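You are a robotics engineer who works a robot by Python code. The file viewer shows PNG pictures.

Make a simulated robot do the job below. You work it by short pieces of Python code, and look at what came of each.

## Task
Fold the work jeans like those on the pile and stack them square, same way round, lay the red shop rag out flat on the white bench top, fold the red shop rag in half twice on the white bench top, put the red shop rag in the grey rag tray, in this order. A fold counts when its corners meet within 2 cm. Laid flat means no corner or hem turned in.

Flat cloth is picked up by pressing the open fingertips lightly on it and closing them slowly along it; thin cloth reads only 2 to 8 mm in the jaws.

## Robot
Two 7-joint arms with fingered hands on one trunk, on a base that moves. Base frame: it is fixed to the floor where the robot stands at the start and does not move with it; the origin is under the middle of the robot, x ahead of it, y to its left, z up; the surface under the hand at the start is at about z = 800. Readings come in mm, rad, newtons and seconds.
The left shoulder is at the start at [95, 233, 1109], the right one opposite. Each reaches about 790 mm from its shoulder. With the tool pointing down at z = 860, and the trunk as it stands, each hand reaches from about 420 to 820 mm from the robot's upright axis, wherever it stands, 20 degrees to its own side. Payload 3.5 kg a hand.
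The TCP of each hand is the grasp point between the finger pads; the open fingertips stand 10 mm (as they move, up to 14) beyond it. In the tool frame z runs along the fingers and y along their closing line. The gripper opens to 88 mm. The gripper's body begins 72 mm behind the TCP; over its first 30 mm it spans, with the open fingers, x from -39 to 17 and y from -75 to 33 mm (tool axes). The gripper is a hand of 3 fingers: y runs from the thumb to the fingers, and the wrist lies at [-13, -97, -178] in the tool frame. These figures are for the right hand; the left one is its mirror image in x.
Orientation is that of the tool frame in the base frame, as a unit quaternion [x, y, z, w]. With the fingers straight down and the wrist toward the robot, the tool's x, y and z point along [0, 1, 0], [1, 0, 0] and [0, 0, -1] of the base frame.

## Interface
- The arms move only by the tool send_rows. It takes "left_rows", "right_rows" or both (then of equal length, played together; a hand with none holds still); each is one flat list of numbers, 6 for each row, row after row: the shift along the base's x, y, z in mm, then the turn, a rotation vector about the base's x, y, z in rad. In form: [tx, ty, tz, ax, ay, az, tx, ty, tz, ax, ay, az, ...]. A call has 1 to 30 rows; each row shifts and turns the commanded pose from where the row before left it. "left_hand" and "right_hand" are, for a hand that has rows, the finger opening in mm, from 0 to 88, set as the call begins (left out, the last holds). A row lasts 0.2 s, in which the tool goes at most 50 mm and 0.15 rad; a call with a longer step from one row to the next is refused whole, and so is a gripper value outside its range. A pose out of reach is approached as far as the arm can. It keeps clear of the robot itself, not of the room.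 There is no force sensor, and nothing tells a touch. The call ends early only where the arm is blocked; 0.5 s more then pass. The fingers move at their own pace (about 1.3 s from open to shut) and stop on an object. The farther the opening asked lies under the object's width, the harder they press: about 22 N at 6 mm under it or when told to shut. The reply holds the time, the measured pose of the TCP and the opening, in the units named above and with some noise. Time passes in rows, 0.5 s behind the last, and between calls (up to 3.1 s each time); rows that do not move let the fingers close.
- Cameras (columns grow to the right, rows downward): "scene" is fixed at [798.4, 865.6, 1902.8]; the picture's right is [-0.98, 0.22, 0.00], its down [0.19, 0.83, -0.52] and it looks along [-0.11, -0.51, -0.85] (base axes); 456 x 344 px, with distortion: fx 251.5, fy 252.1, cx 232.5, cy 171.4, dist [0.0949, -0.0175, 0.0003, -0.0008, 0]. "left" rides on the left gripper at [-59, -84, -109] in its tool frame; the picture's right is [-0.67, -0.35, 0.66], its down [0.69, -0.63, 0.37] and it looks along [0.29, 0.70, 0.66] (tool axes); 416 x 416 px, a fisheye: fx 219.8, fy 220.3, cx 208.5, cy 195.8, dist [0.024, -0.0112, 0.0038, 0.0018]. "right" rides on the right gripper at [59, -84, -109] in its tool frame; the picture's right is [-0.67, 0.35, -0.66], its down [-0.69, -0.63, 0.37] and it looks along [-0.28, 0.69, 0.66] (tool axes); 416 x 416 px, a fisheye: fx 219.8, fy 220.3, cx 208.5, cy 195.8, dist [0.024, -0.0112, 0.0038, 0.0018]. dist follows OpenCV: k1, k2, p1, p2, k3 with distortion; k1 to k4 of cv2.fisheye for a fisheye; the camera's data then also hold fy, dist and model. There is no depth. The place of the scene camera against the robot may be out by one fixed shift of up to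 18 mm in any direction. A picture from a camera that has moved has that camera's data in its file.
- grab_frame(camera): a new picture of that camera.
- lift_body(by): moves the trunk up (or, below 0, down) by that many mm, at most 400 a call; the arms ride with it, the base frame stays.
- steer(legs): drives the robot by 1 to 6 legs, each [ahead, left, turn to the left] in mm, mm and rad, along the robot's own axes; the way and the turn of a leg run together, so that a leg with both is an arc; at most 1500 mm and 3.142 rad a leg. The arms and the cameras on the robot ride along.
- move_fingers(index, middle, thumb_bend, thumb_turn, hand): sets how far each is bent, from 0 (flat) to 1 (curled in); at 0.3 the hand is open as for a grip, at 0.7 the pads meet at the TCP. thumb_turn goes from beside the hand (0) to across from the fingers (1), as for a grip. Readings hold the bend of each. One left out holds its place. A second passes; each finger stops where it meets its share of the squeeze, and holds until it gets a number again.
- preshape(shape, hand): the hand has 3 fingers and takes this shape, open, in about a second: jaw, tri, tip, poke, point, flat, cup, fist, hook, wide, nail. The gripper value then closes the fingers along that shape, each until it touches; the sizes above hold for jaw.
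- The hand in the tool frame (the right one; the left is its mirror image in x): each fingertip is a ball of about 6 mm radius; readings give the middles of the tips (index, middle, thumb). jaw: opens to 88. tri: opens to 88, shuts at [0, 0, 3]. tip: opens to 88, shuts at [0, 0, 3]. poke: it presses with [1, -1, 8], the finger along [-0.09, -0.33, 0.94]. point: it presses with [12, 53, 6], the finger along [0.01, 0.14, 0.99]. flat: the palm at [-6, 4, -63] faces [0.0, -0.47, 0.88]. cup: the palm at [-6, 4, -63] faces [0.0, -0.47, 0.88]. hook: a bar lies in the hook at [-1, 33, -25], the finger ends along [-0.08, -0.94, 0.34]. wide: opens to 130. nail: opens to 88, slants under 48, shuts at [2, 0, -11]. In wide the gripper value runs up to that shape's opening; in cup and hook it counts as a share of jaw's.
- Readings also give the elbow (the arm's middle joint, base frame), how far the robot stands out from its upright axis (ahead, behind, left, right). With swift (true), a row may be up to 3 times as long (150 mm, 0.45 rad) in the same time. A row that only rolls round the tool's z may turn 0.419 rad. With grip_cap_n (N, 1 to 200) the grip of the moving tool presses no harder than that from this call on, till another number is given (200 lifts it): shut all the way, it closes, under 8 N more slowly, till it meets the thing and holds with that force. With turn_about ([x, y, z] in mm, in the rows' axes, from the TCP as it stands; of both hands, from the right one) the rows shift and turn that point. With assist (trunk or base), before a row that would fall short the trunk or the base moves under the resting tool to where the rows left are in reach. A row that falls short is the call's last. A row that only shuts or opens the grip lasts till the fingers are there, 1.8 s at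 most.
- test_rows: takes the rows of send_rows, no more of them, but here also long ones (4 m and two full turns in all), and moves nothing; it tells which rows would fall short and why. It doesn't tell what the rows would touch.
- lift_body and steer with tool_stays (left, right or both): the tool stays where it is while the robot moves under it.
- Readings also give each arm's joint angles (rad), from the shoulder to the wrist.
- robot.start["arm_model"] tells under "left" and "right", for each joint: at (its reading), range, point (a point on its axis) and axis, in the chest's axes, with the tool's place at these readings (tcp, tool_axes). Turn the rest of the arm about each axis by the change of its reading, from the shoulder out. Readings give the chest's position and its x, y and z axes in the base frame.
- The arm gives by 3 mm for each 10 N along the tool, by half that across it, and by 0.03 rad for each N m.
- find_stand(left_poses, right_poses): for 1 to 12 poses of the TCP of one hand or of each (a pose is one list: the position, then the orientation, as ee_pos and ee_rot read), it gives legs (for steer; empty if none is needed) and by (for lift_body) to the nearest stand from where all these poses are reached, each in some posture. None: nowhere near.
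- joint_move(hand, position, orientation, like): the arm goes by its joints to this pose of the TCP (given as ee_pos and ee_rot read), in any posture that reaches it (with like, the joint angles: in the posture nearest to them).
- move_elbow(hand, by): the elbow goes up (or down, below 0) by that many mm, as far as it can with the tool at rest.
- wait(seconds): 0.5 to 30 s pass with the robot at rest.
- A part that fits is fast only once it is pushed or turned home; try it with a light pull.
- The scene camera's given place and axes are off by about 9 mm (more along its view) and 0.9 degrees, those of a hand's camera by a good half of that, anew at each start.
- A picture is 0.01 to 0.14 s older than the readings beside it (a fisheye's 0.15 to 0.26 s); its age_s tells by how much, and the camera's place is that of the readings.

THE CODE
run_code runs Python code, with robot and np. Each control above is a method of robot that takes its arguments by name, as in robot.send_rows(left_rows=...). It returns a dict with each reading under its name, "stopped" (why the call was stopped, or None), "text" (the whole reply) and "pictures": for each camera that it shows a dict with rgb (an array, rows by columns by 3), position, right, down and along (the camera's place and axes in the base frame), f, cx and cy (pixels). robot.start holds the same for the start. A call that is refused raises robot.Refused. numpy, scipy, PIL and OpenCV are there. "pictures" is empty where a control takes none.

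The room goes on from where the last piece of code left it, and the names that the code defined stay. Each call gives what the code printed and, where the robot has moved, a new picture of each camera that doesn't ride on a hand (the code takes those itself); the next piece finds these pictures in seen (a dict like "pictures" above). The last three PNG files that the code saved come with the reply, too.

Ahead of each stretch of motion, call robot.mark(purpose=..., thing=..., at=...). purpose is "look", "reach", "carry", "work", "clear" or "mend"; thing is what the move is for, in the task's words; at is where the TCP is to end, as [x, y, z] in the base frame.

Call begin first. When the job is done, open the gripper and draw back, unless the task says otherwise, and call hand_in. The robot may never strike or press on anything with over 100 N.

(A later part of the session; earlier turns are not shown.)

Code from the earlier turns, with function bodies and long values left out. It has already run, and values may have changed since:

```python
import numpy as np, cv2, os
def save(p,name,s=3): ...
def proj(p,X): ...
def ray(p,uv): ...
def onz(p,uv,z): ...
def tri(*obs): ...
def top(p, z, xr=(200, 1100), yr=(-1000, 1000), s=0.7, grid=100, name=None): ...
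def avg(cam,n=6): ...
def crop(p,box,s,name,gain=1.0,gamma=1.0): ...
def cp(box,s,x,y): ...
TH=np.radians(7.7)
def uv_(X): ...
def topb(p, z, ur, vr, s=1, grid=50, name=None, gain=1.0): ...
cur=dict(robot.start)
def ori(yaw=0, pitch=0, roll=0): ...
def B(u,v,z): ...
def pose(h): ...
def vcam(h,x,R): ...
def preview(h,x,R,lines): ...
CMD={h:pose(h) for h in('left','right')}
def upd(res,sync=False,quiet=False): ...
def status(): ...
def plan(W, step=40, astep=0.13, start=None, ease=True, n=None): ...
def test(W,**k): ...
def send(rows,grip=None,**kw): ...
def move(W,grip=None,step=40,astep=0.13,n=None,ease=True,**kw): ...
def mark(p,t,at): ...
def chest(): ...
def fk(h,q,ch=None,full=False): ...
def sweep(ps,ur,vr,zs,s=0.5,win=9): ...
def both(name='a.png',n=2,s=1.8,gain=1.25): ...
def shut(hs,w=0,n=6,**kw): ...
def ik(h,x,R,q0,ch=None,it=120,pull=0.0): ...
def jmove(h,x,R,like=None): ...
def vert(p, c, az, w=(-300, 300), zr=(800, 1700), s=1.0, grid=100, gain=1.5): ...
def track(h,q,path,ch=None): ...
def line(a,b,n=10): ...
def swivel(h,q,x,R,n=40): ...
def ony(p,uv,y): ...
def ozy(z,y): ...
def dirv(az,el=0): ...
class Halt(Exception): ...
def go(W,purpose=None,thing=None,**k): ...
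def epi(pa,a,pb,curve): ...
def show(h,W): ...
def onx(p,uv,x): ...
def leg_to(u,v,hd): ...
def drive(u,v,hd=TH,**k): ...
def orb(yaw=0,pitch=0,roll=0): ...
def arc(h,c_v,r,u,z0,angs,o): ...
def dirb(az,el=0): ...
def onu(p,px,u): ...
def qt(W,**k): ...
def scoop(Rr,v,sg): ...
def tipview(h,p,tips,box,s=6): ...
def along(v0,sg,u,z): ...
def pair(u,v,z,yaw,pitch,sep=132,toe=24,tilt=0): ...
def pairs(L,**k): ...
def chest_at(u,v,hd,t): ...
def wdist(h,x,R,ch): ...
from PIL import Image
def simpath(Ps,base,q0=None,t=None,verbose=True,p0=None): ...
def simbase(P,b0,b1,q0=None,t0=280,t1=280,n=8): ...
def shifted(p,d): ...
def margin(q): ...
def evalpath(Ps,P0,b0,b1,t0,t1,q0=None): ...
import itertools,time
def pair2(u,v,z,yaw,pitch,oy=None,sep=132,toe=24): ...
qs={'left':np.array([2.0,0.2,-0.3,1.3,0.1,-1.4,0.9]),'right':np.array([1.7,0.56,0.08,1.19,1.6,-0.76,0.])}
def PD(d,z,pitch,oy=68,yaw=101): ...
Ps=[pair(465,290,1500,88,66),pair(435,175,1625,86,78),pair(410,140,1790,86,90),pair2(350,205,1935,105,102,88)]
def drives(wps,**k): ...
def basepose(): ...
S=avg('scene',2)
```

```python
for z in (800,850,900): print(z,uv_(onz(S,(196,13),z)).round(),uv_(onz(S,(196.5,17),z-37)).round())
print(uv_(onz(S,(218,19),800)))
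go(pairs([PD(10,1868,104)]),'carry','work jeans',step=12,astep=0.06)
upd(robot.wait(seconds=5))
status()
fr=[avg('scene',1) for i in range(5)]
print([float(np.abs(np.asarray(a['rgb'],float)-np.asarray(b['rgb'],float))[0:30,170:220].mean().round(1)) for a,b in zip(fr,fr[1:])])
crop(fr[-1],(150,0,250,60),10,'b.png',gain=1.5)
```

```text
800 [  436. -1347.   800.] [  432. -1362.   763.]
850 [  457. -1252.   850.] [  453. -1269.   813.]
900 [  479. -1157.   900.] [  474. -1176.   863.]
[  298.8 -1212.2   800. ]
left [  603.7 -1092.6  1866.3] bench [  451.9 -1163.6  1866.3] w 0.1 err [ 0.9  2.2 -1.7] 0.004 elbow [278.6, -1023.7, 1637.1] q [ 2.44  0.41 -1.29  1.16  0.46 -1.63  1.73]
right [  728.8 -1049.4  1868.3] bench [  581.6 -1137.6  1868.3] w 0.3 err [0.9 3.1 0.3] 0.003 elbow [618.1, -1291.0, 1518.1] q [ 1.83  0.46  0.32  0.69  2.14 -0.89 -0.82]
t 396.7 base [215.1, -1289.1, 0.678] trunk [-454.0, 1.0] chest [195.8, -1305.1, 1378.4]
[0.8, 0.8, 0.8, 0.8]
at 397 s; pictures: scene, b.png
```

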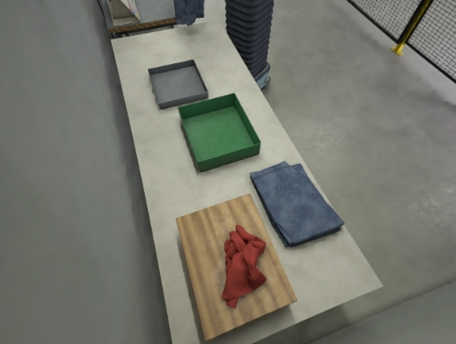

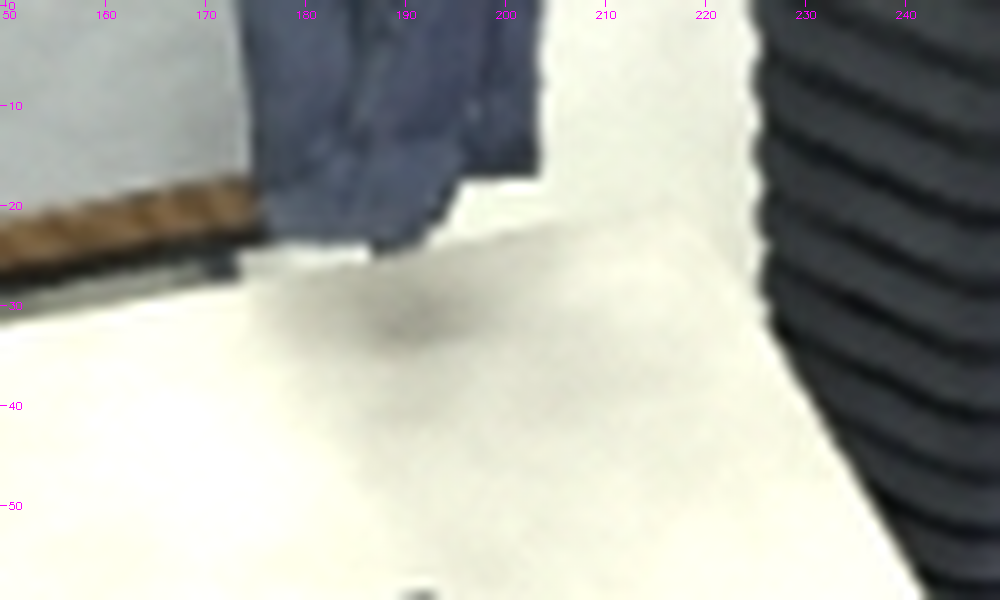

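```python
go(pairs([PD(68,1790,95),PD(130,1725,90),PD(198,1678,85)]),'work','work jeans',step=34,astep=0.1)
status()
S=avg('scene',3)
crop(S,(150,0,250,70),10,'b.png',gain=1.5)
P0={h:CMD[h] for h in CMD};b0=basepose()
Ps=[PD(370,1505,72,75),PD(530,1345,58,80)]
res=[]
for u,v,hd,tt in itertools.product([40],[-1120,-1070,-1020],[40,50,60],[280]):
    r=evalpath(Ps,P0,b0,(u,v,hd),280,tt);res.append(((u,v,hd,tt),)+r)
res.sort(key=lambda r:(r[1]>3,-r[2]))
for r in res[:12]: print(r[:5],r[5]['left'].round(2),r[5]['right'].round(2))
```

```text
left [ 546.7 -907.8 1677.3] bench [ 420.1 -972.9 1677.3] w 0.1 err [-2.9  6.8 -0.7] 0.005 elbow [228.3, -850.9, 1538.2] q [ 1.89  0.85 -1.11  1.92  0.63 -2.09  2.06]
right [ 672.7 -865.5 1677.1] bench [ 550.7 -947.8 1677.1] w 0.3 err [-1.9  6.8 -0.9] 0.01 elbow [594.6, -1231.0, 1405.2] q [ 1.53  0.18  0.07  0.93  1.86 -0.65 -0.7 ]
t 399.0 base [215.1, -1289.1, 0.678] trunk [-454.0, 1.0] chest [195.2, -1301.2, 1377.7]
((40, -1120, 50, 280), 1, 0.43, 535, 1255) [ 1.39  0.6  -1.32  1.83  0.49 -2.09  2.55] [ 1.    0.29 -0.17  1.06  1.81 -0.69 -0.61]
((40, -1120, 60, 280), 1, 0.42, 495, 1232) [ 1.51  0.42 -1.41  1.66  0.46 -1.91  2.55] [ 0.82  0.53 -0.17  1.34  1.68 -0.6  -0.37]
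((40, -1070, 60, 280), 1, 0.31, 499, 1211) [ 1.49  0.34 -1.37  1.74  0.53 -2.11  2.59] [ 0.68  0.59 -0.1   1.56  1.61 -0.65 -0.22]
((40, -1070, 50, 280), 1, 0.27, 496, 1228) [ 1.34  0.49 -1.26  1.89  0.55 -2.3   2.58] [ 0.86  0.4  -0.19  1.33  1.73 -0.69 -0.41]
((40, -1120, 40, 280), 1, 0.24, 575, 1269) [ 1.23  0.78 -1.19  2.    0.53 -2.26  2.56] [ 1.24  0.06 -0.07  0.65  1.97 -0.81 -0.91]
((40, -1020, 60, 280), 1, 0.2, 518, 1189) [ 1.45  0.23 -1.32  1.78  0.59 -2.32  2.63] [ 0.55  0.61  0.01  1.74  1.6  -0.74 -0.12]
((40, -1020, 50, 280), 0, 0.12, 511, 1207) [ 1.29  0.36 -1.21  1.92  0.59 -2.51  2.61] [ 0.74  0.48 -0.15  1.54  1.7  -0.73 -0.27]
((40, -1070, 40, 280), 1, 0.08, 536, 1255) [ 1.17  0.63 -1.13  2.04  0.56 -2.48  2.57] [ 1.04  0.18 -0.19  1.05  1.86 -0.78 -0.63]
((40, -1020, 40, 280), 1, 0.02, 499, 1227) [ 1.09  0.45 -1.05  2.06  0.5  -2.62  2.5 ] [ 0.9   0.28 -0.22  1.31  1.81 -0.79 -0.45]
at 400 s; pictures: scene, b.png
```

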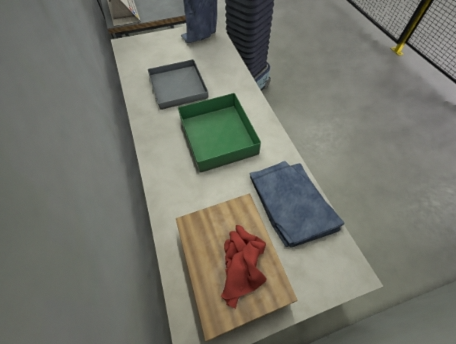

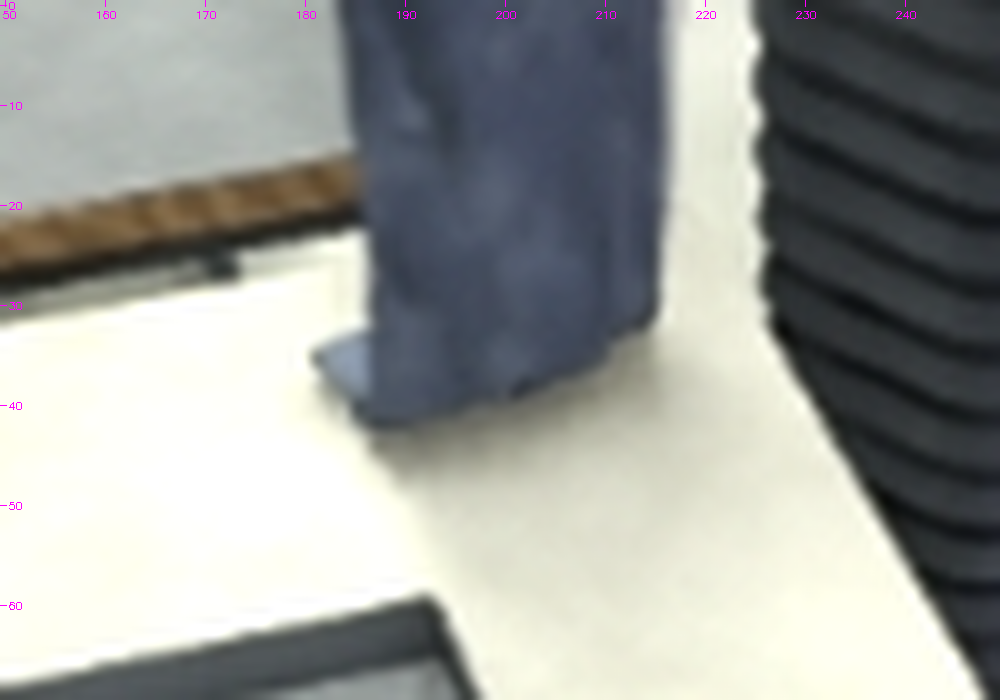

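```python
print(uv_(onz(S,(181,35),810)).round(),uv_(onz(S,(186,41),810)).round(),uv_(onz(S,(215,31),815)).round())
mark('work','work jeans',PD(620,1250,50)['left'][0])
drives([(35,-1040,60)],tool_stays='both')
status()
Ps=[PD(380,1490,72,78),PD(600,1268,52,86)]
print(qt(pairs(Ps),step=26))
simpath(Ps,basepose())
```

```text
[  624. -1092.   810.] [  608. -1012.   810.] [  377. -1048.   815.]
STOPPED stopped in leg 1: the robot was blocked (the scanner: something stands in the base's way); the commanded pose is now the measured one
base at [   58. -1202.] hd 42.5 []
left [ 549.1 -907.5 1676.4] bench [ 422.6 -972.9 1676.4] w 0.1 err [0. 0. 0.] 0.0 elbow [249.9, -829.2, 1548.1] q [ 2.01  0.42 -1.04  1.77  0.69 -2.26  2.12]
right [ 675.4 -869.8 1678.2] bench [ 552.8 -952.5 1678.2] w 0.3 err [0. 0. 0.] 0.0 elbow [692.5, -1192.2, 1348.3] q [ 1.17  0.7  -0.01  1.64  1.53 -0.61  0.09]
t 405.6 base [218.5, -1183.4, 0.876] trunk [-453.0, 1.0] chest [201.1, -1200.4, 1378.1]
right hand would fall short: row 18, 19, 20, 21, 22, 23, 24 (row 18: the arm is stretched; short by 17.0 mm and 0.017 rad; no clear posture reaches the last pose from her
left [ 394. -800. 1490.] [ 1.51  0.68 -1.14  2.01  0.58 -2.35  2.37] 0 0.0 wd 361 elb [  76. -753. 1417.]
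left [ 361. -583. 1268.] [ 1.24  0.91 -1.39  1.65  0.36 -1.72  2.61] 0 0.0 wd 443 elb [ -10. -718. 1361.]
right [ 524. -775. 1490.] [ 1.13  0.28 -0.14  1.2   1.85 -0.65 -0.57] 0 0.0 wd 514 elb [  462. -1184.  1290.]
right [ 491. -558. 1268.] [ 1.35 -0.22  0.17  0.4   1.79 -0.72 -1.11] 136 0.06 wd 701 elb [  344. -1085.  1322.]
at 406 s; pictures: scene
```

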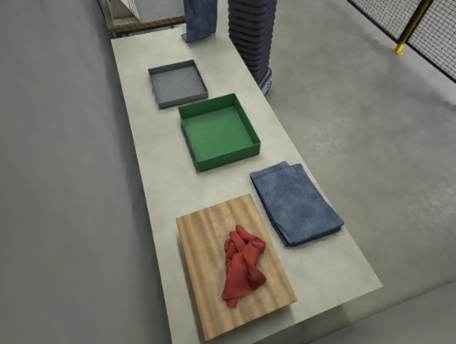

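```python
drives([(-5,-1165,47),(10,-1010,60)],tool_stays='both')
status()
print(qt(pairs(Ps),step=26))
simpath(Ps,basepose())
```

```text
base at [-1.000e+00 -1.148e+03] hd 48.5 ['cut short: leg 2']
left [ 551.3 -906.9 1677.1] bench [ 424.8 -972.6 1677.1] w 0.1 err [0. 0. 0.] 0.0 elbow [210.9, -866.1, 1557.7] q [ 2.18  0.11 -1.12  1.35  0.6  -2.04  2.13]
right [ 674.8 -866.1 1675.6] bench [ 552.7 -948.7 1675.6] w 0.3 err [0. 0. 0.] 0.0 elbow [651.4, -1168.1, 1340.5] q [ 1.02  0.9   0.21  1.6   1.85 -0.73 -0.07]
t 410.1 base [152.4, -1137.8, 0.981] trunk [-453.0, 2.0] chest [136.8, -1155.7, 1378.5]
right hand would fall short: row 19, 20, 21, 22, 23 (row 19: the arm is stretched; short by 4.0 mm and 0.0 rad; no clear posture reaches the last pose from here; it does 
left [ 394. -800. 1490.] [ 1.65  0.33 -1.21  1.67  0.53 -2.26  2.38] 0 0.0 wd 435 elb [  61. -767. 1429.]
left [ 361. -583. 1268.] [ 1.37  0.55 -1.43  1.4   0.41 -1.75  2.59] 0 0.0 wd 488 elb [ -11. -712. 1354.]
right [ 524. -775. 1490.] [ 0.98  0.5   0.02  1.33  1.93 -0.8  -0.48] 0 0.0 wd 494 elb [  440. -1156.  1272.]
right [ 491. -558. 1268.] [ 1.43  0.06  0.37  0.1   1.91 -0.94 -1.26] 80 0.04 wd 663 elb [  349. -1027.  1363.]
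at 410 s; pictures: scene
```

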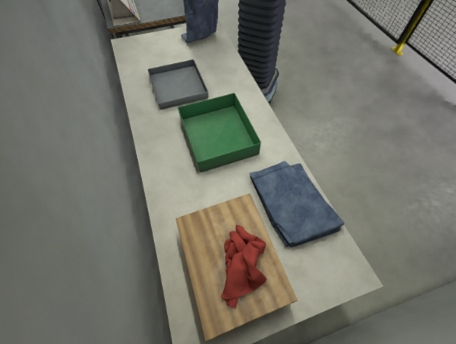

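```python
go(pairs([PD(350,1520,74,76),PD(490,1378,60,82)]),'work','work jeans',step=26)
status()
S=avg('scene',3)
crop(S,(160,0,280,100),8,'b.png',gain=1.5)
P0={h:CMD[h] for h in CMD};b0=basepose()
Ps=[PD(650,1220,45,88),PD(790,1080,32,92)]
res=[]
for u,v,hd,tt in itertools.product([0,40],[-900,-840,-780],[55,65],[160,280]):
    r=evalpath(Ps,P0,b0,(u,v,hd),280,tt);res.append(((u,v,hd,tt),)+r)
res.sort(key=lambda r:(r[1]>3,-r[2]))
for r in res[:12]: print(r[:5],r[5]['left'].round(2),r[5]['right'].round(2))
```

```text
left [ 466.  -633.9 1376.7] bench [ 376.9 -690.6 1376.7] w 0.1 err [-1.   0.7 -1.3] 0.001 elbow [111.4, -711.3, 1373.3] q [ 1.44  0.46 -1.25  1.67  0.5  -2.14  2.48]
right [ 590.3 -592.9 1381.2] bench [ 505.5 -666.6 1381.2] w 0.3 err [-1.7 -0.6  3.2] 0.011 elbow [547.2, -1028.3, 1291.9] q [ 1.11  0.31 -0.03  0.89  1.99 -0.9  -0.71]
t 417.3 base [152.3, -1137.9, 0.981] trunk [-453.0, 2.0] chest [136.2, -1154.1, 1380.2]
((0, -900, 55, 160), 1, 0.1, 593, 1130) [ 1.22  0.36 -1.18  1.49  0.59 -1.97  2.58] [ 1.29  0.29 -0.21  0.27  2.03 -1.1  -0.76]
((40, -900, 65, 280), 1, 0.08, 583, 1176) [ 1.22  0.15 -1.57  1.17  0.45 -1.6   2.74] [ 0.85  0.35 -0.15  0.62  1.94 -0.94 -0.81]
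((0, -900, 65, 160), 1, 0.07, 554, 1129) [ 1.36  0.16 -1.29  1.27  0.58 -1.76  2.53] [ 0.93  0.57 -0.26  0.92  1.93 -1.   -0.39]
((40, -900, 65, 160), 0, 0.07, 532, 1120) [ 1.29  0.28 -1.27  1.48  0.59 -1.86  2.56] [ 0.87  0.59 -0.34  1.1   1.83 -0.89 -0.25]
((40, -900, 55, 160), 0, 0.02, 571, 1125) [ 1.07  0.43 -1.07  1.67  0.52 -2.04  2.51] [ 1.1   0.33 -0.35  0.73  1.9  -0.97 -0.47]
((0, -900, 55, 280), 54, 0.13, 640, 1193) [ 1.16  0.23 -1.47  1.17  0.46 -1.69  2.75] [ 1.02  0.18 -0.1   0.4   1.93 -1.01 -0.92]
((0, -900, 65, 280), 5, 0.04, 604, 1182) [ 1.26 -0.01 -1.58  0.89  0.45 -1.46  2.69] [ 1.05  0.36 -0.02  0.19  2.06 -1.07 -1.06]
((0, -840, 55, 160), 35, 0.02, 546, 1121) [ 1.13  0.24 -1.11  1.58  0.58 -2.2   2.63] [ 0.95  0.48 -0.32  0.98  1.94 -1.05 -0.37]
((0, -840, 55, 280), 34, 0.02, 597, 1178) [ 1.13  0.18 -1.48  1.29  0.55 -1.93  2.87] [ 1.06  0.26 -0.1   0.23  2.08 -1.13 -1.03]
((0, -840, 65, 160), 28, 0.02, 509, 1107) [ 1.44  0.13 -1.41  1.41  0.78 -2.    2.77] [ 0.72  0.71 -0.25  1.26  1.91 -0.98 -0.23]
((0, -840, 65, 280), 66, 0.02, 561, 1174) [ 1.35 -0.04 -1.74  1.07  0.69 -1.7   2.91] [ 0.67  0.47 -0.11  0.89  1.96 -1.03 -0.68]
((0, -780, 55, 160), 132, 0.02, 509, 1098) [ 1.01  0.08 -1.05  1.64  0.51 -2.39  2.63] [ 0.77  0.62 -0.31  1.3   1.93 -1.04 -0.24]
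at 418 s; pictures: scene, b.png
```

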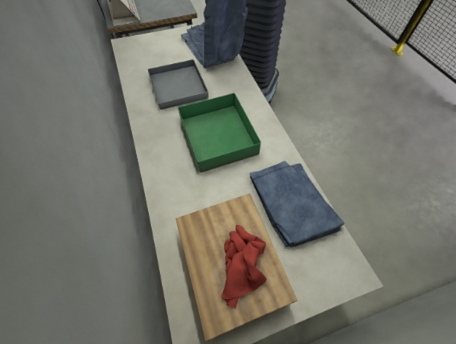

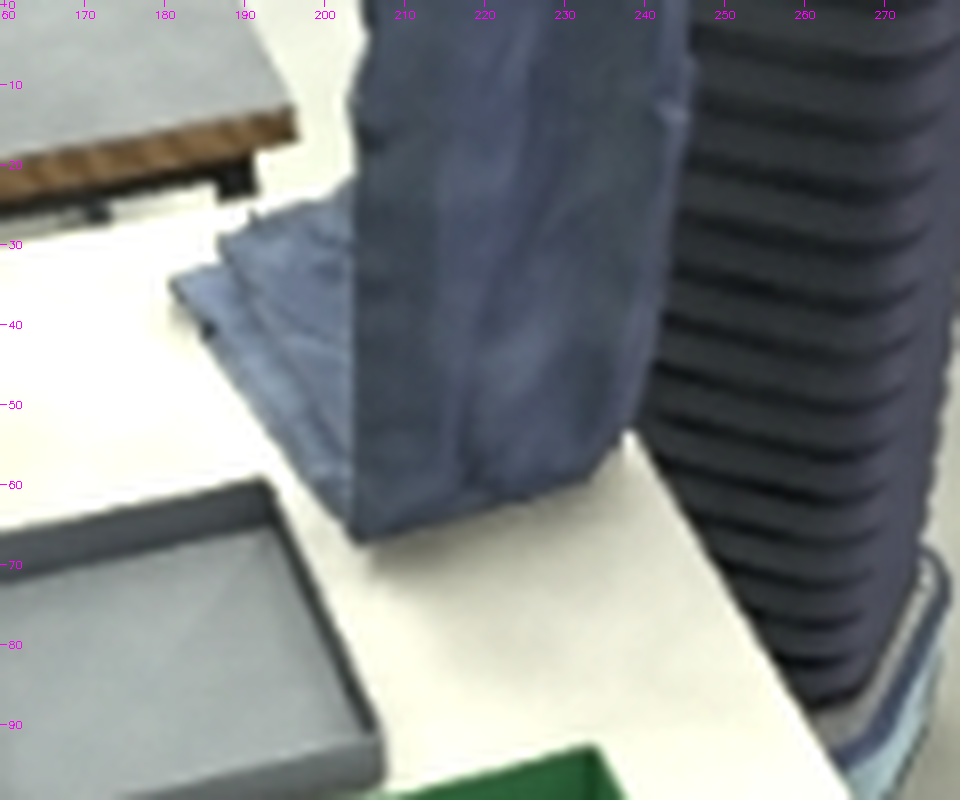

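```python
res=[]
Ps=[PD(640,1230,42,80),PD(770,1100,28,80)]
for u,v,hd,tt in itertools.product([0,30],[-930,-890,-850],[52,62],[120,200]):
    r=evalpath(Ps,P0,b0,(u,v,hd),280,tt);res.append(((u,v,hd,tt),)+r)
res.sort(key=lambda r:(r[1]>3,-r[2]))
for r in res[:6]: print(r[:5],r[5]['left'].round(2),r[5]['right'].round(2))
best=res[0];P1=Ps[-1];Ps2=[PD(900,965,10,82),PD(1035,822,-12,85)]
res2=[]
for u,v,hd,tt in itertools.product([-60,0],[-660,-610,-560],[50,62],[-10,60,120]):
    r=evalpath(Ps2,P1,best[0][:3],(u,v,hd),best[0][3],tt,q0=best[5]);res2.append(((u,v,hd,tt),)+r)
res2.sort(key=lambda r:(r[1]>3,-r[2]))
for r in res2[:8]: print(r[:5],r[5]['left'].round(2),r[5]['right'].round(2))
```

```text
((0, -930, 62, 120), 1, 0.18, 524, 1123) [ 1.38  0.39 -1.11  1.53  0.67 -1.65  2.26] [ 1.06  0.67 -0.46  1.15  1.58 -0.86  0.19]
((30, -930, 62, 200), 1, 0.17, 539, 1160) [ 1.29  0.44 -1.34  1.51  0.54 -1.49  2.42] [ 0.92  0.51 -0.43  1.05  1.5  -0.74  0.01]
((0, -930, 62, 200), 1, 0.16, 554, 1163) [ 1.34  0.34 -1.36  1.37  0.54 -1.44  2.4 ] [ 0.96  0.5  -0.37  0.91  1.62 -0.79 -0.15]
((30, -930, 62, 120), 0, 0.13, 508, 1119) [ 1.32  0.47 -1.08  1.66  0.68 -1.7   2.26] [ 1.05  0.68 -0.51  1.26  1.47 -0.83  0.34]
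((0, -930, 52, 200), 1, 0.11, 594, 1166) [ 1.2   0.56 -1.25  1.58  0.56 -1.62  2.46] [ 1.33  0.18 -0.23  0.19  1.86 -0.84 -0.71]
((0, -930, 52, 120), 1, 0.07, 564, 1133) [ 1.23  0.58 -0.99  1.73  0.69 -1.83  2.31] [ 1.27  0.38 -0.46  0.79  1.67 -0.88 -0.07]
((-60, -660, 50, 120), 135, 0.16, 717, 1075) [ 1.07  0.36 -1.12  0.99  0.91 -1.13  2.11] [ 1.19  0.25 -1.13  0.48  2.05 -1.    0.01]
((-60, -610, 50, 120), 92, 0.05, 677, 1060) [ 1.03  0.35 -1.14  1.17  0.86 -1.27  2.29] [ 1.16  0.22 -0.82  0.4   1.8  -1.14 -0.02]
((-60, -660, 50, -10), 57, 0.02, 632, 874) [ 0.96  0.23 -0.38  1.56  0.85 -2.    2.08] [ 1.65  0.17 -0.65  0.05  1.82 -1.36 -0.  ]
((-60, -660, 50, 60), 93, 0.02, 679, 987) [ 1.01  0.4  -0.82  1.29  0.89 -1.49  2.13] [ 1.32  0.26 -0.91  0.45  1.88 -1.18  0.11]
((-60, -660, 62, -10), 58, 0.02, 583, 941) [ 1.26  0.2  -0.77  1.27  0.98 -1.7   2.11] [ 1.43  0.57 -0.8   0.51  1.98 -1.39  0.23]
((-60, -660, 62, 60), 42, 0.02, 632, 1033) [ 1.25  0.15 -1.03  0.93  0.96 -1.26  1.99] [ 1.38  0.32 -0.68  0.05  1.9  -1.25 -0.13]
((-60, -660, 62, 120), 84, 0.02, 671, 1093) [ 1.26 -0.09 -1.15  0.36  1.03 -0.85  1.69] [ 1.23  0.26 -0.71  0.05  1.9  -1.14 -0.22]
((-60, -610, 50, -10), 120, 0.02, 590, 860) [ 0.91  0.16 -0.44  1.68  0.85 -2.13  2.22] [ 1.56  0.3  -0.78  0.28  1.96 -1.42  0.1 ]
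at 418 s; pictures: none, as the robot has not moved
```

```python
mark('work','work jeans',PD(790,1040,22)['left'][0])
drives([(5,-920,62)],tool_stays='both')
r=upd(robot.lift_body(by=-160,tool_stays='both'),sync=True)
status()
Ps=[PD(640,1225,42,80),PD(785,1045,22,80)]
go(pairs(Ps),'work','work jeans',step=26)
status()
S=avg('scene',3)
crop(S,(160,0,300,130),7,'b.png',gain=1.5)
P0={h:CMD[h] for h in CMD};b0=basepose();t0=cur['chest position'][2]-1099;print(b0,t0)
```

```text
base at [   6. -950.] hd 60.3 ['cut short: leg 1']
left [ 468.7 -635.9 1378.1] bench [ 379.3 -693.  1378.1] w 0.1 err [0. 0. 0.] 0.0 elbow [187.1, -640.2, 1261.7] q [ 1.76 -0.18 -0.84  1.55  0.65 -2.6   2.31]
right [ 593.8 -595.9 1381.1] bench [ 508.6 -670.1 1381.1] w 0.3 err [0. 0. 0.] 0.0 elbow [661.2, -973.8, 1162.6] q [ 0.6   1.16  0.26  1.88  2.   -0.82  0.18]
t 425.6 base [133.4, -940.7, 1.186] trunk [-311.0, 144.0] chest [133.0, -950.5, 1236.8]
left [ 381.8 -351.4 1043.7] bench [ 331.3 -399.4 1043.7] w 0.1 err [-1.7  0.4 -1.3] 0.005 elbow [4.8, -521.4, 1177.7] q [ 1.33  0.47 -1.24  1.44  0.66 -1.43  2.29]
right [ 507.6 -307.4 1041.6] bench [ 461.8 -372.6 1041.6] w 0.3 err [-0.9  2.1 -3.4] 0.006 elbow [524.2, -748.2, 1148.9] q [ 1.18  0.44 -0.49  0.7   1.66 -0.84 -0.08]
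t 430.5 base [133.4, -940.7, 1.186] trunk [-311.0, 144.0] chest [131.5, -946.8, 1234.6]
(np.float64(6.2), np.float64(-950.1), np.float64(60.25279450251563)) 135.5999999999999
at 430 s; pictures: scene, b.png
```

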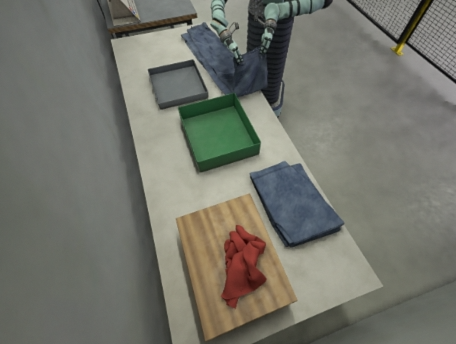

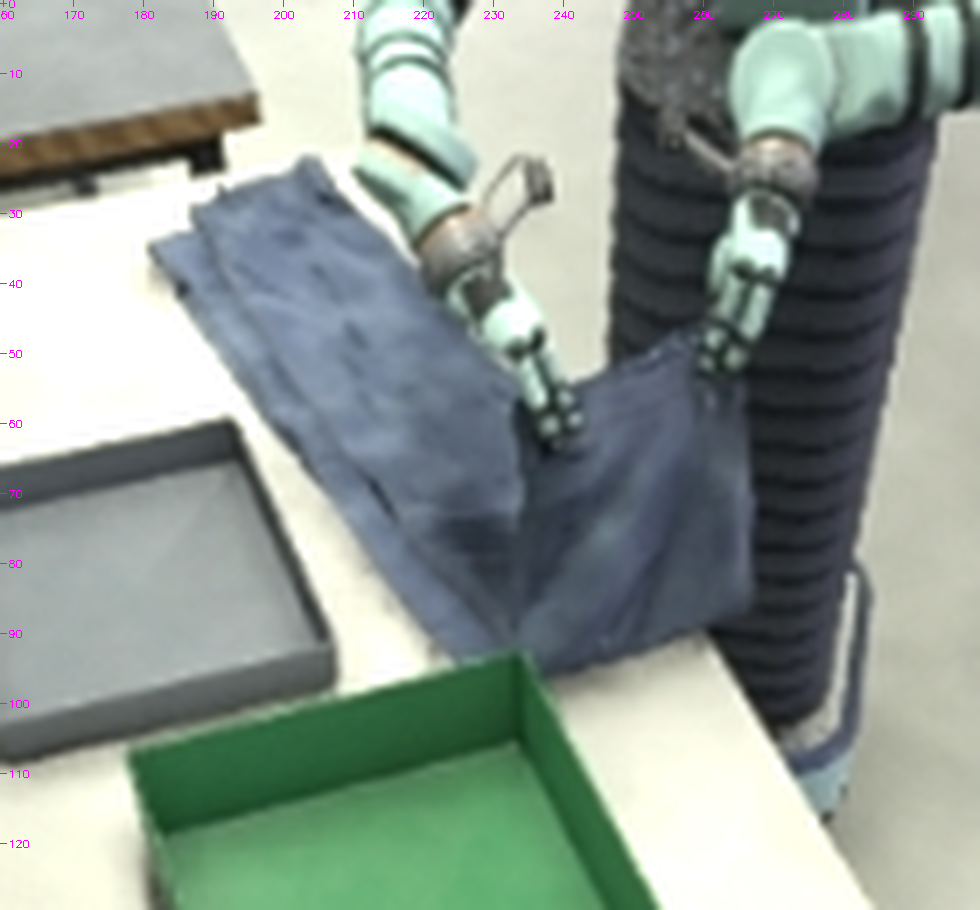

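```python
topb(S,805,(150,700),(-1250,-50),s=1.1,name='c.png',gain=1.5)
# ride-along by dv, then tool_stays, then last stroke
res2=[]
dv=125
P1={h:(P0[h][0]+B(-12,dv,0)-B(0,0,0),P0[h][1]) for h in P0};b1=(b0[0]-12,b0[1]+dv,b0[2])
Ps2=[PD(960,930,5,84),PD(1035,825,-14,88)]
for u,v,hd,tt in itertools.product([-40,0],[-660,-620,-580],[55,65],[0,40,80]):
    r=evalpath(Ps2,P1,b1,(u,v,hd),140,tt);res2.append(((u,v,hd,tt),)+r)
res2.sort(key=lambda r:(r[1]>3,-r[2]))
for r in res2[:8]: print(r[:5],r[5]['left'].round(2),r[5]['right'].round(2))
```

```text
((-40, -660, 65, 0), 0, 0.4, 582, 977) [ 1.34  0.24 -0.94  1.22  1.1  -1.59  2.19] [ 1.37  0.58 -0.7   0.55  1.91 -1.46  0.26]
((0, -660, 65, 40), 1, 0.36, 587, 1006) [ 1.21  0.32 -1.03  1.29  1.06 -1.47  2.17] [ 1.3   0.46 -0.72  0.47  1.85 -1.34  0.2 ]
((-40, -620, 65, 40), 0, 0.34, 573, 1005) [ 1.25  0.18 -1.04  1.21  1.02 -1.51  2.24] [ 1.18  0.63 -0.71  0.71  1.89 -1.38  0.25]
((0, -620, 65, 80), 0, 0.32, 580, 1035) [ 1.14  0.26 -1.14  1.26  0.98 -1.38  2.23] [ 1.13  0.51 -0.73  0.62  1.82 -1.27  0.2 ]
((-40, -580, 65, 80), 1, 0.3, 569, 1034) [ 1.18  0.12 -1.15  1.16  0.95 -1.42  2.3 ] [ 1.03  0.65 -0.71  0.78  1.87 -1.31  0.2 ]
((-40, -620, 65, 0), 0, 0.28, 549, 962) [ 1.29  0.21 -0.93  1.35  1.08 -1.72  2.31] [ 1.21  0.76 -0.72  0.95  1.93 -1.45  0.44]
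((0, -660, 65, 0), 0, 0.28, 563, 961) [ 1.25  0.34 -0.91  1.43  1.12 -1.68  2.23] [ 1.3   0.62 -0.74  0.81  1.87 -1.42  0.45]
((-40, -580, 65, 40), 0, 0.25, 541, 992) [ 1.21  0.16 -1.05  1.33  1.   -1.63  2.37] [ 1.05  0.79 -0.72  1.03  1.9  -1.36  0.38]
at 430 s; pictures: c.png
```

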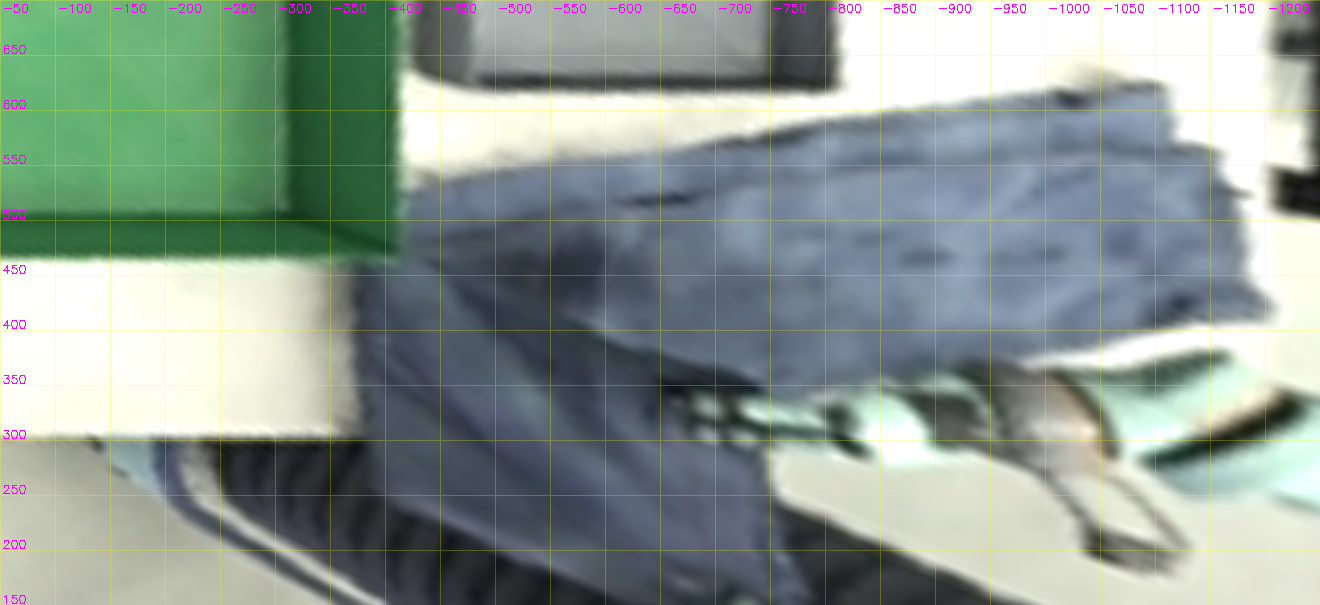

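```python
mark('work','work jeans',B(380,-150,855))
drives([(0,-840,61)])
drives([(-15,-650,65)],tool_stays='both')
r=upd(robot.lift_body(by=-95,tool_stays='both'),sync=True)
status()
Ps=[pair2(388,-215,950,100,8,84),pair2(380,-148,856,99,-10,88,toe=22)]
print(qt(pairs(Ps),step=20))
S=avg('scene',2)
crop(S,(160,0,320,160),6,'b.png',gain=1.5)
```

```text
base at [   3. -840.] hd 60.9 []
base at [ -19. -649.] hd 65.0 []
left [ 354.1 -238.4 1044.4] bench [ 319.  -283.7 1044.4] w 0.1 err [0. 0. 0.] 0.0 elbow [31.4, -274.0, 1028.1] q [ 1.34  0.   -0.92  1.78  0.92 -2.47  2.57]
right [ 477.8 -196.8 1044.1] bench [ 447.1 -259.  1044.1] w 0.3 err [0. 0. 0.] 0.0 elbow [612.1, -618.8, 1075.1] q [ 0.64  1.27 -0.23  1.92  1.7  -0.91  0.62]
t 439.2 base [67.7, -645.9, 1.269] trunk [-215.0, 240.0] chest [76.0, -627.2, 1140.7]
every row is in reach
at 439 s; pictures: scene, b.png
```

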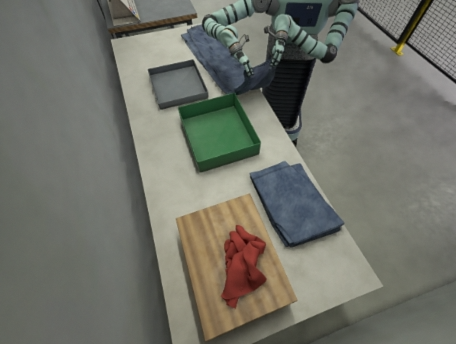

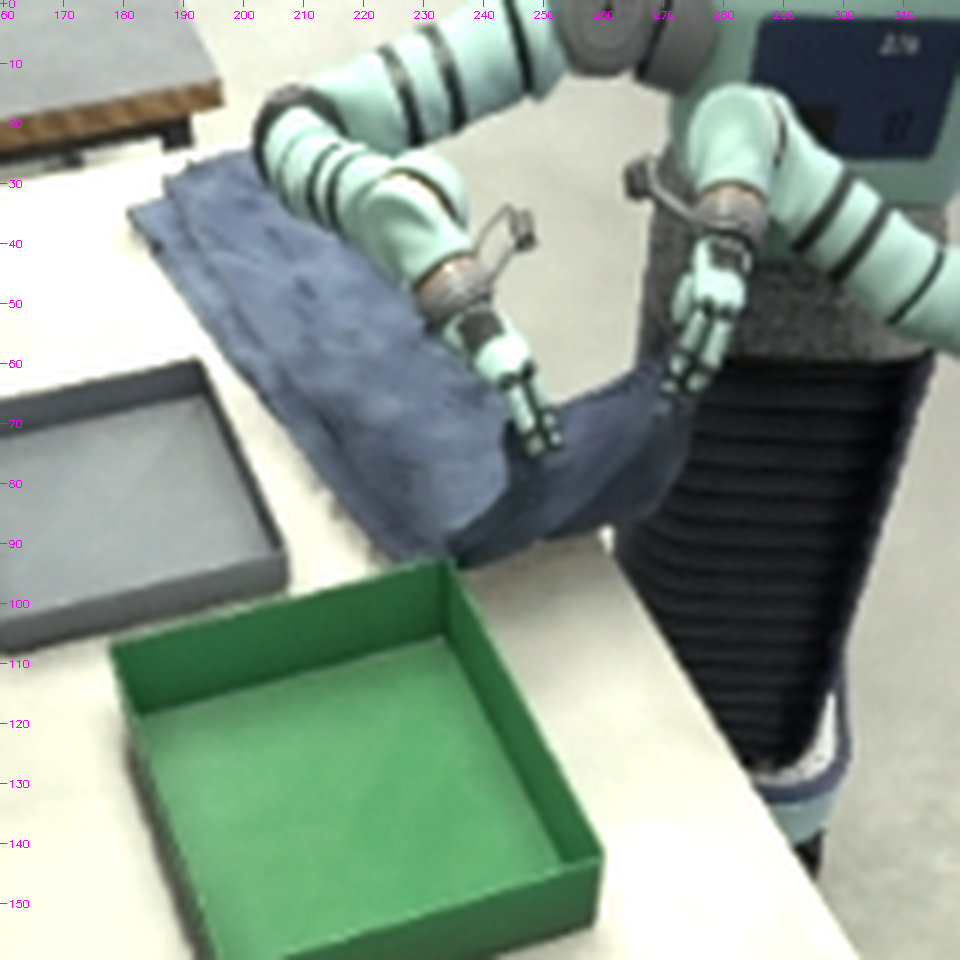

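```python
go(pairs(Ps),'work','work jeans',step=20)
status()
S=avg('scene',3)
crop(S,(170,10,320,160),6,'b.png',gain=1.5)
La,Ra=both('a.png',2,gain=1.4)
```

```text
left [ 334.6 -115.2  854.9] bench [ 316.1 -159.   854.9] w 0.1 err [ 1.4 -0.5 -1.1] 0.002 elbow [-16.8, -257.5, 1003.9] q [ 1.24  0.16 -0.92  1.24  0.97 -1.65  2.2 ]
right [460.6 -74.5 854.8] bench [ 446.5 -135.5  854.8] w 0.3 err [ 1.   2.3 -1.2] 0.005 elbow [501.5, -419.1, 1046.1] q [ 1.21  0.65 -0.69  0.78  1.85 -1.37  0.29]
t 442.4 base [67.7, -645.9, 1.269] trunk [-215.0, 240.0] chest [75.3, -624.6, 1137.4]
at 444 s; pictures: scene, b.png, a.png
```

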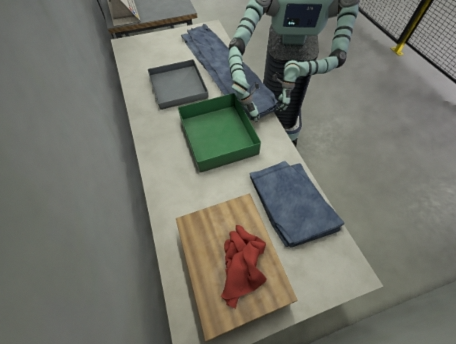

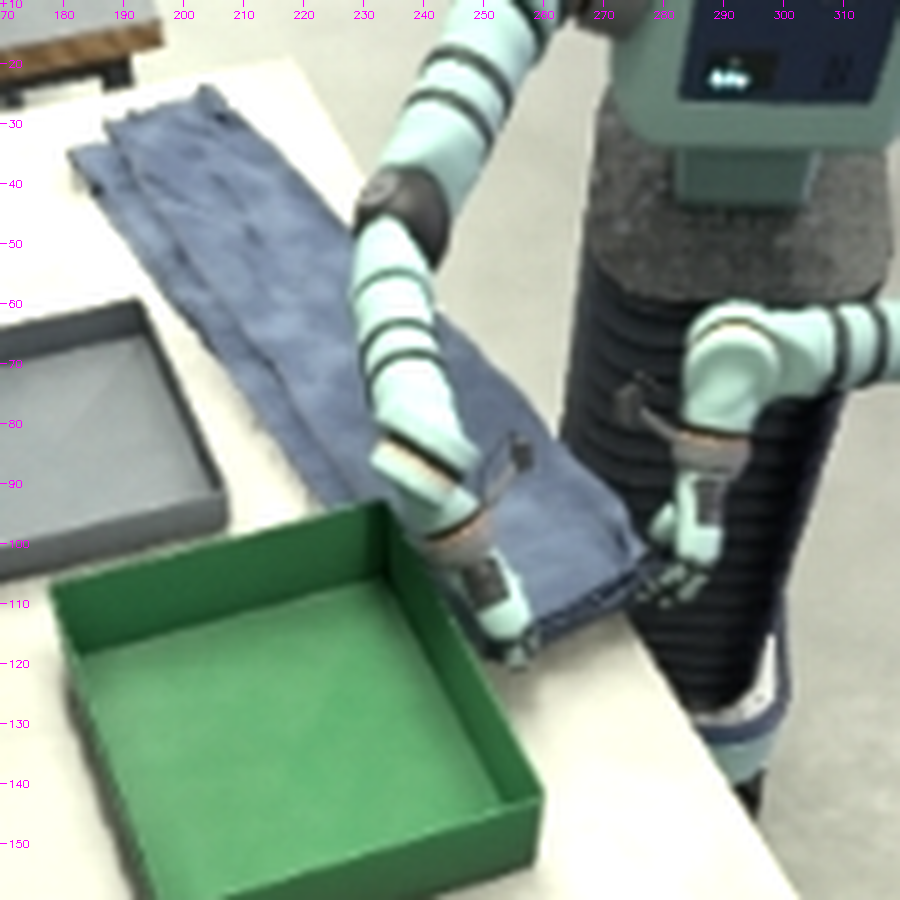

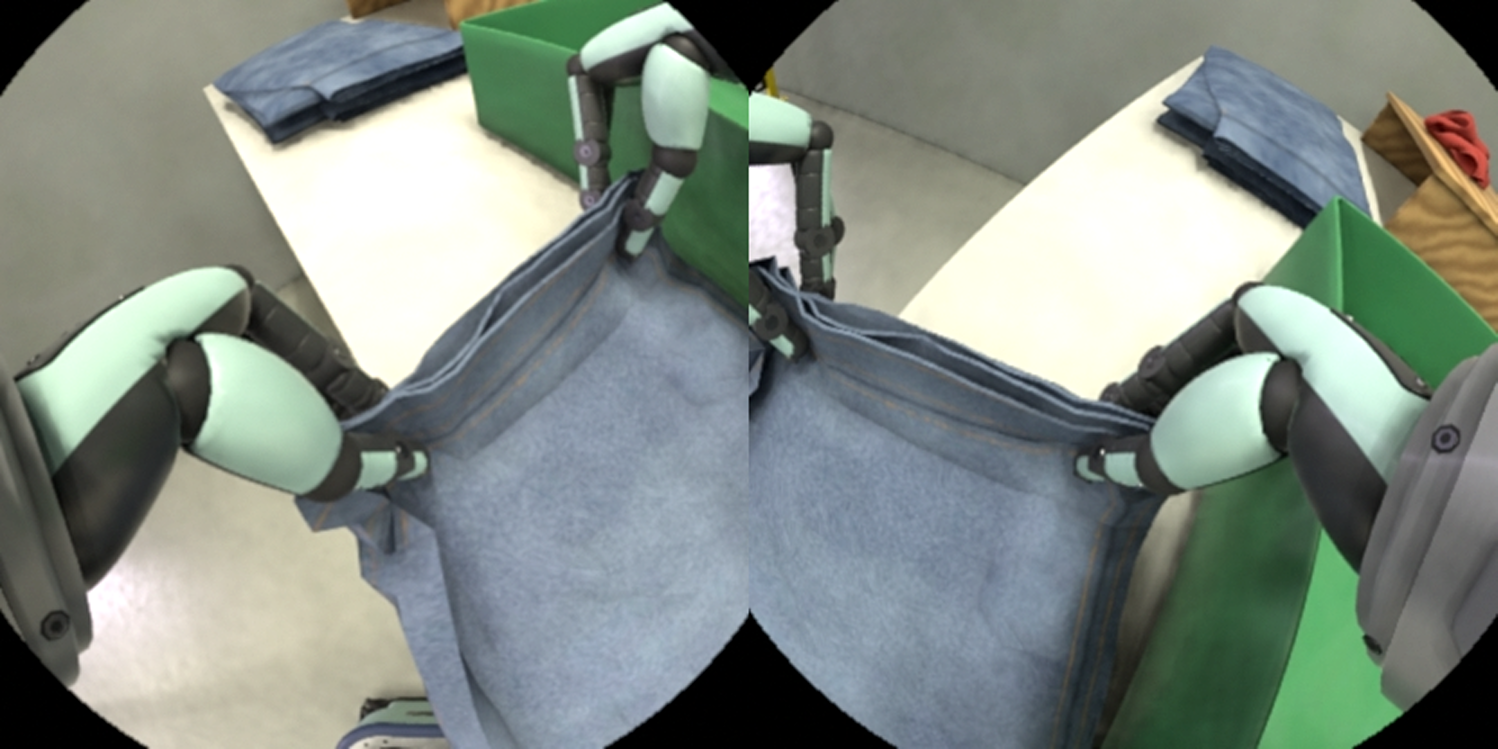

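```python
W=pairs([pair2(380,-140,862,99,-10,88,toe=22),pair2(375,-130,900,99,-6,88,toe=22),pair2(350,-150,1000,95,5,75,sep=160,toe=20)])
print(qt(W,step=22))
mark('clear','work jeans',W['left'][-1][0])
z0=np.zeros((3,6))
send({'left':z0,'right':z0},grip={'left':56,'right':56})
go(W,step=22)
status()
S=avg('scene',3)
crop(S,(170,10,320,160),6,'b.png',gain=1.5)
La,Ra=both('a.png',2,gain=1.3)
```

```text
every row is in reach
left [ 289.6 -120.2  999.2] bench [ 270.9 -157.9  999.2] w 54.9 err [ 0.7 -0.9 -0.8] 0.004 elbow [-66.9, -220.4, 1052.2] q [ 1.34  0.4  -0.84  1.69  1.15 -1.93  2.14]
right [443.1 -81.3 999.2] bench [ 428.2 -139.9  999.2] w 56.4 err [-1.9  2.9 -0.8] 0.005 elbow [561.7, -477.8, 1082.3] q [ 1.18  0.95 -0.66  1.46  1.6  -1.25  0.91]
t 450.9 base [67.7, -645.9, 1.269] trunk [-215.0, 240.0] chest [75.1, -624.5, 1137.2]
at 451 s; pictures: scene, b.png, a.png
```

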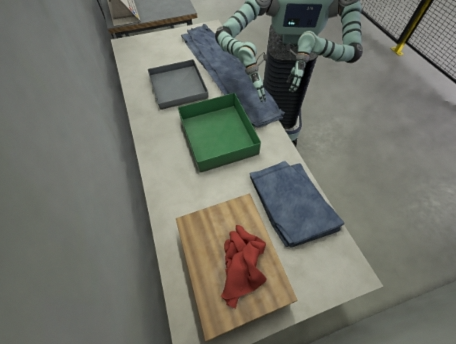

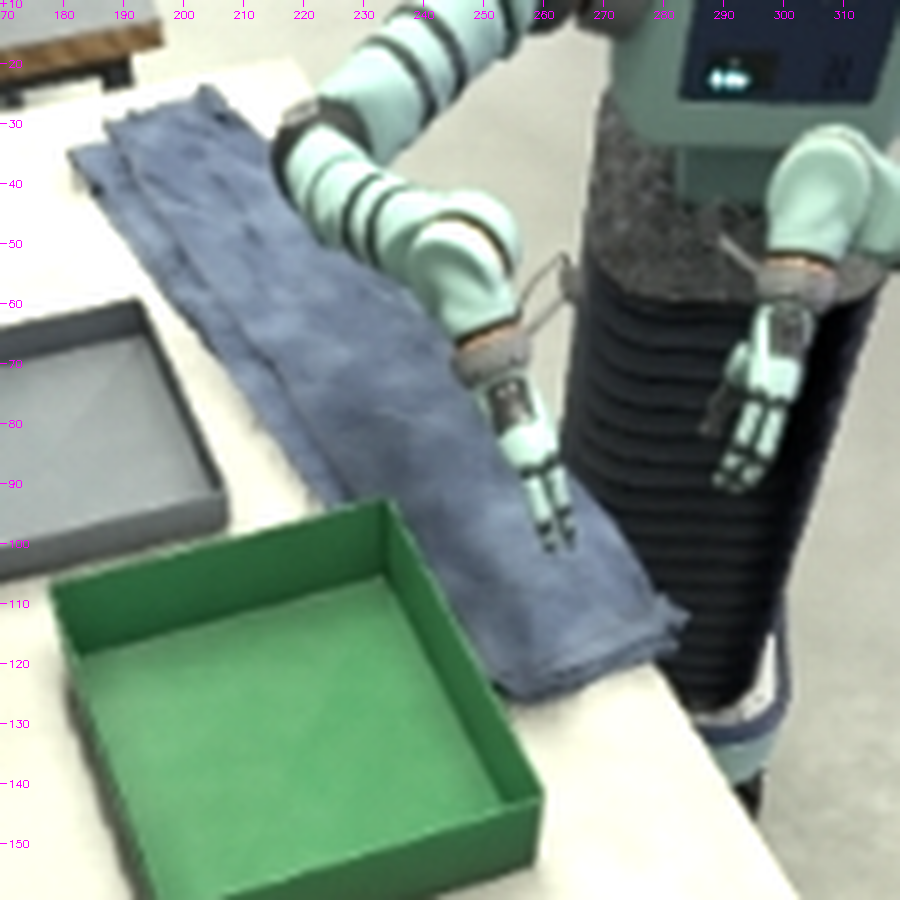

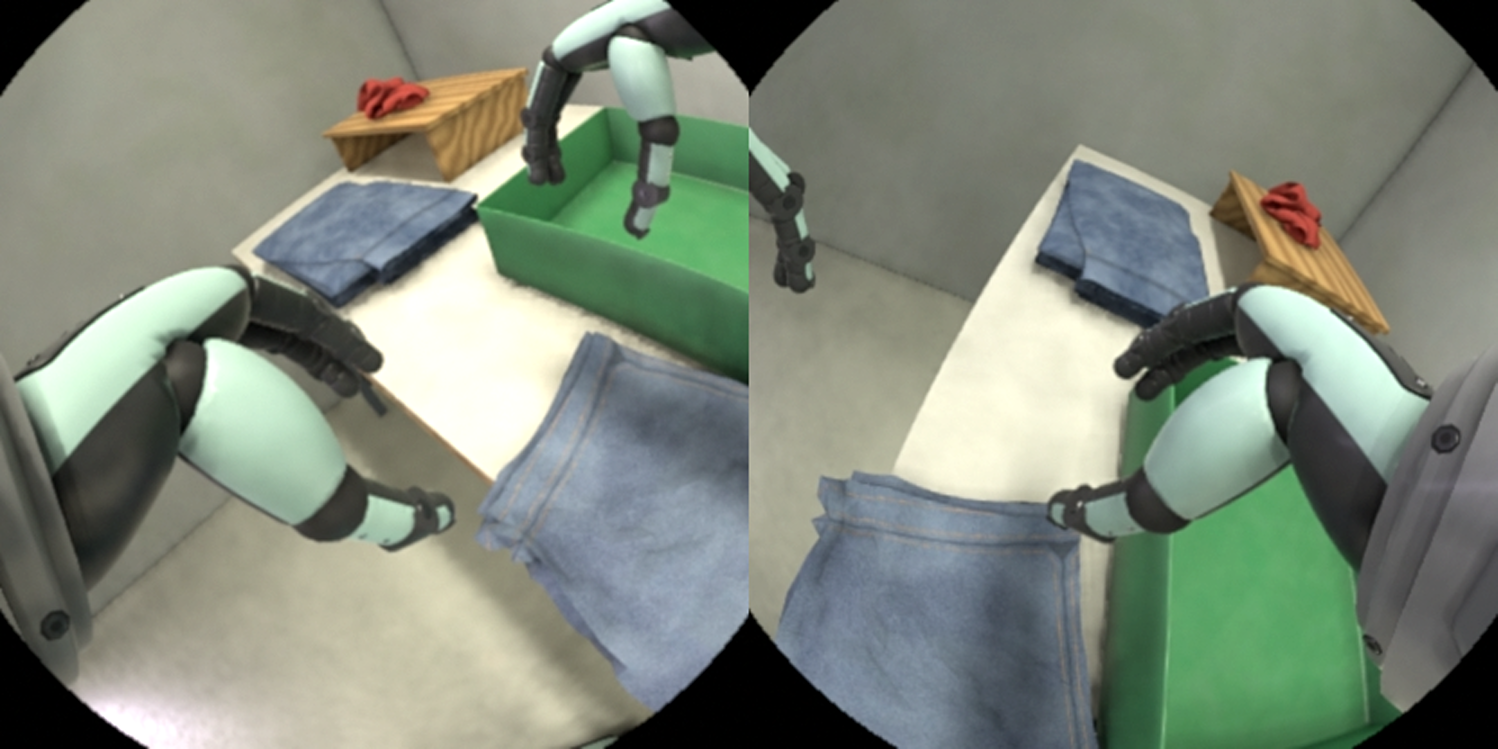

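```python
La=avg('left',4);Ra=avg('right',4)
a=topb(La,808,(190,520),(-420,-60),s=2.4,grid=50,gain=1.5)
b=topb(Ra,808,(190,520),(-420,-60),s=2.4,grid=50,gain=1.5)
Image.fromarray(np.hstack([np.asarray(a),np.asarray(b)])).save('c.png')
crop(La,(250,255,370,400),7,'a.png',gain=1.6)
crop(Ra,(0,250,110,380),7,'b.png',gain=1.6)
```

```text
at 451 s; pictures: c.png, a.png, b.png
```

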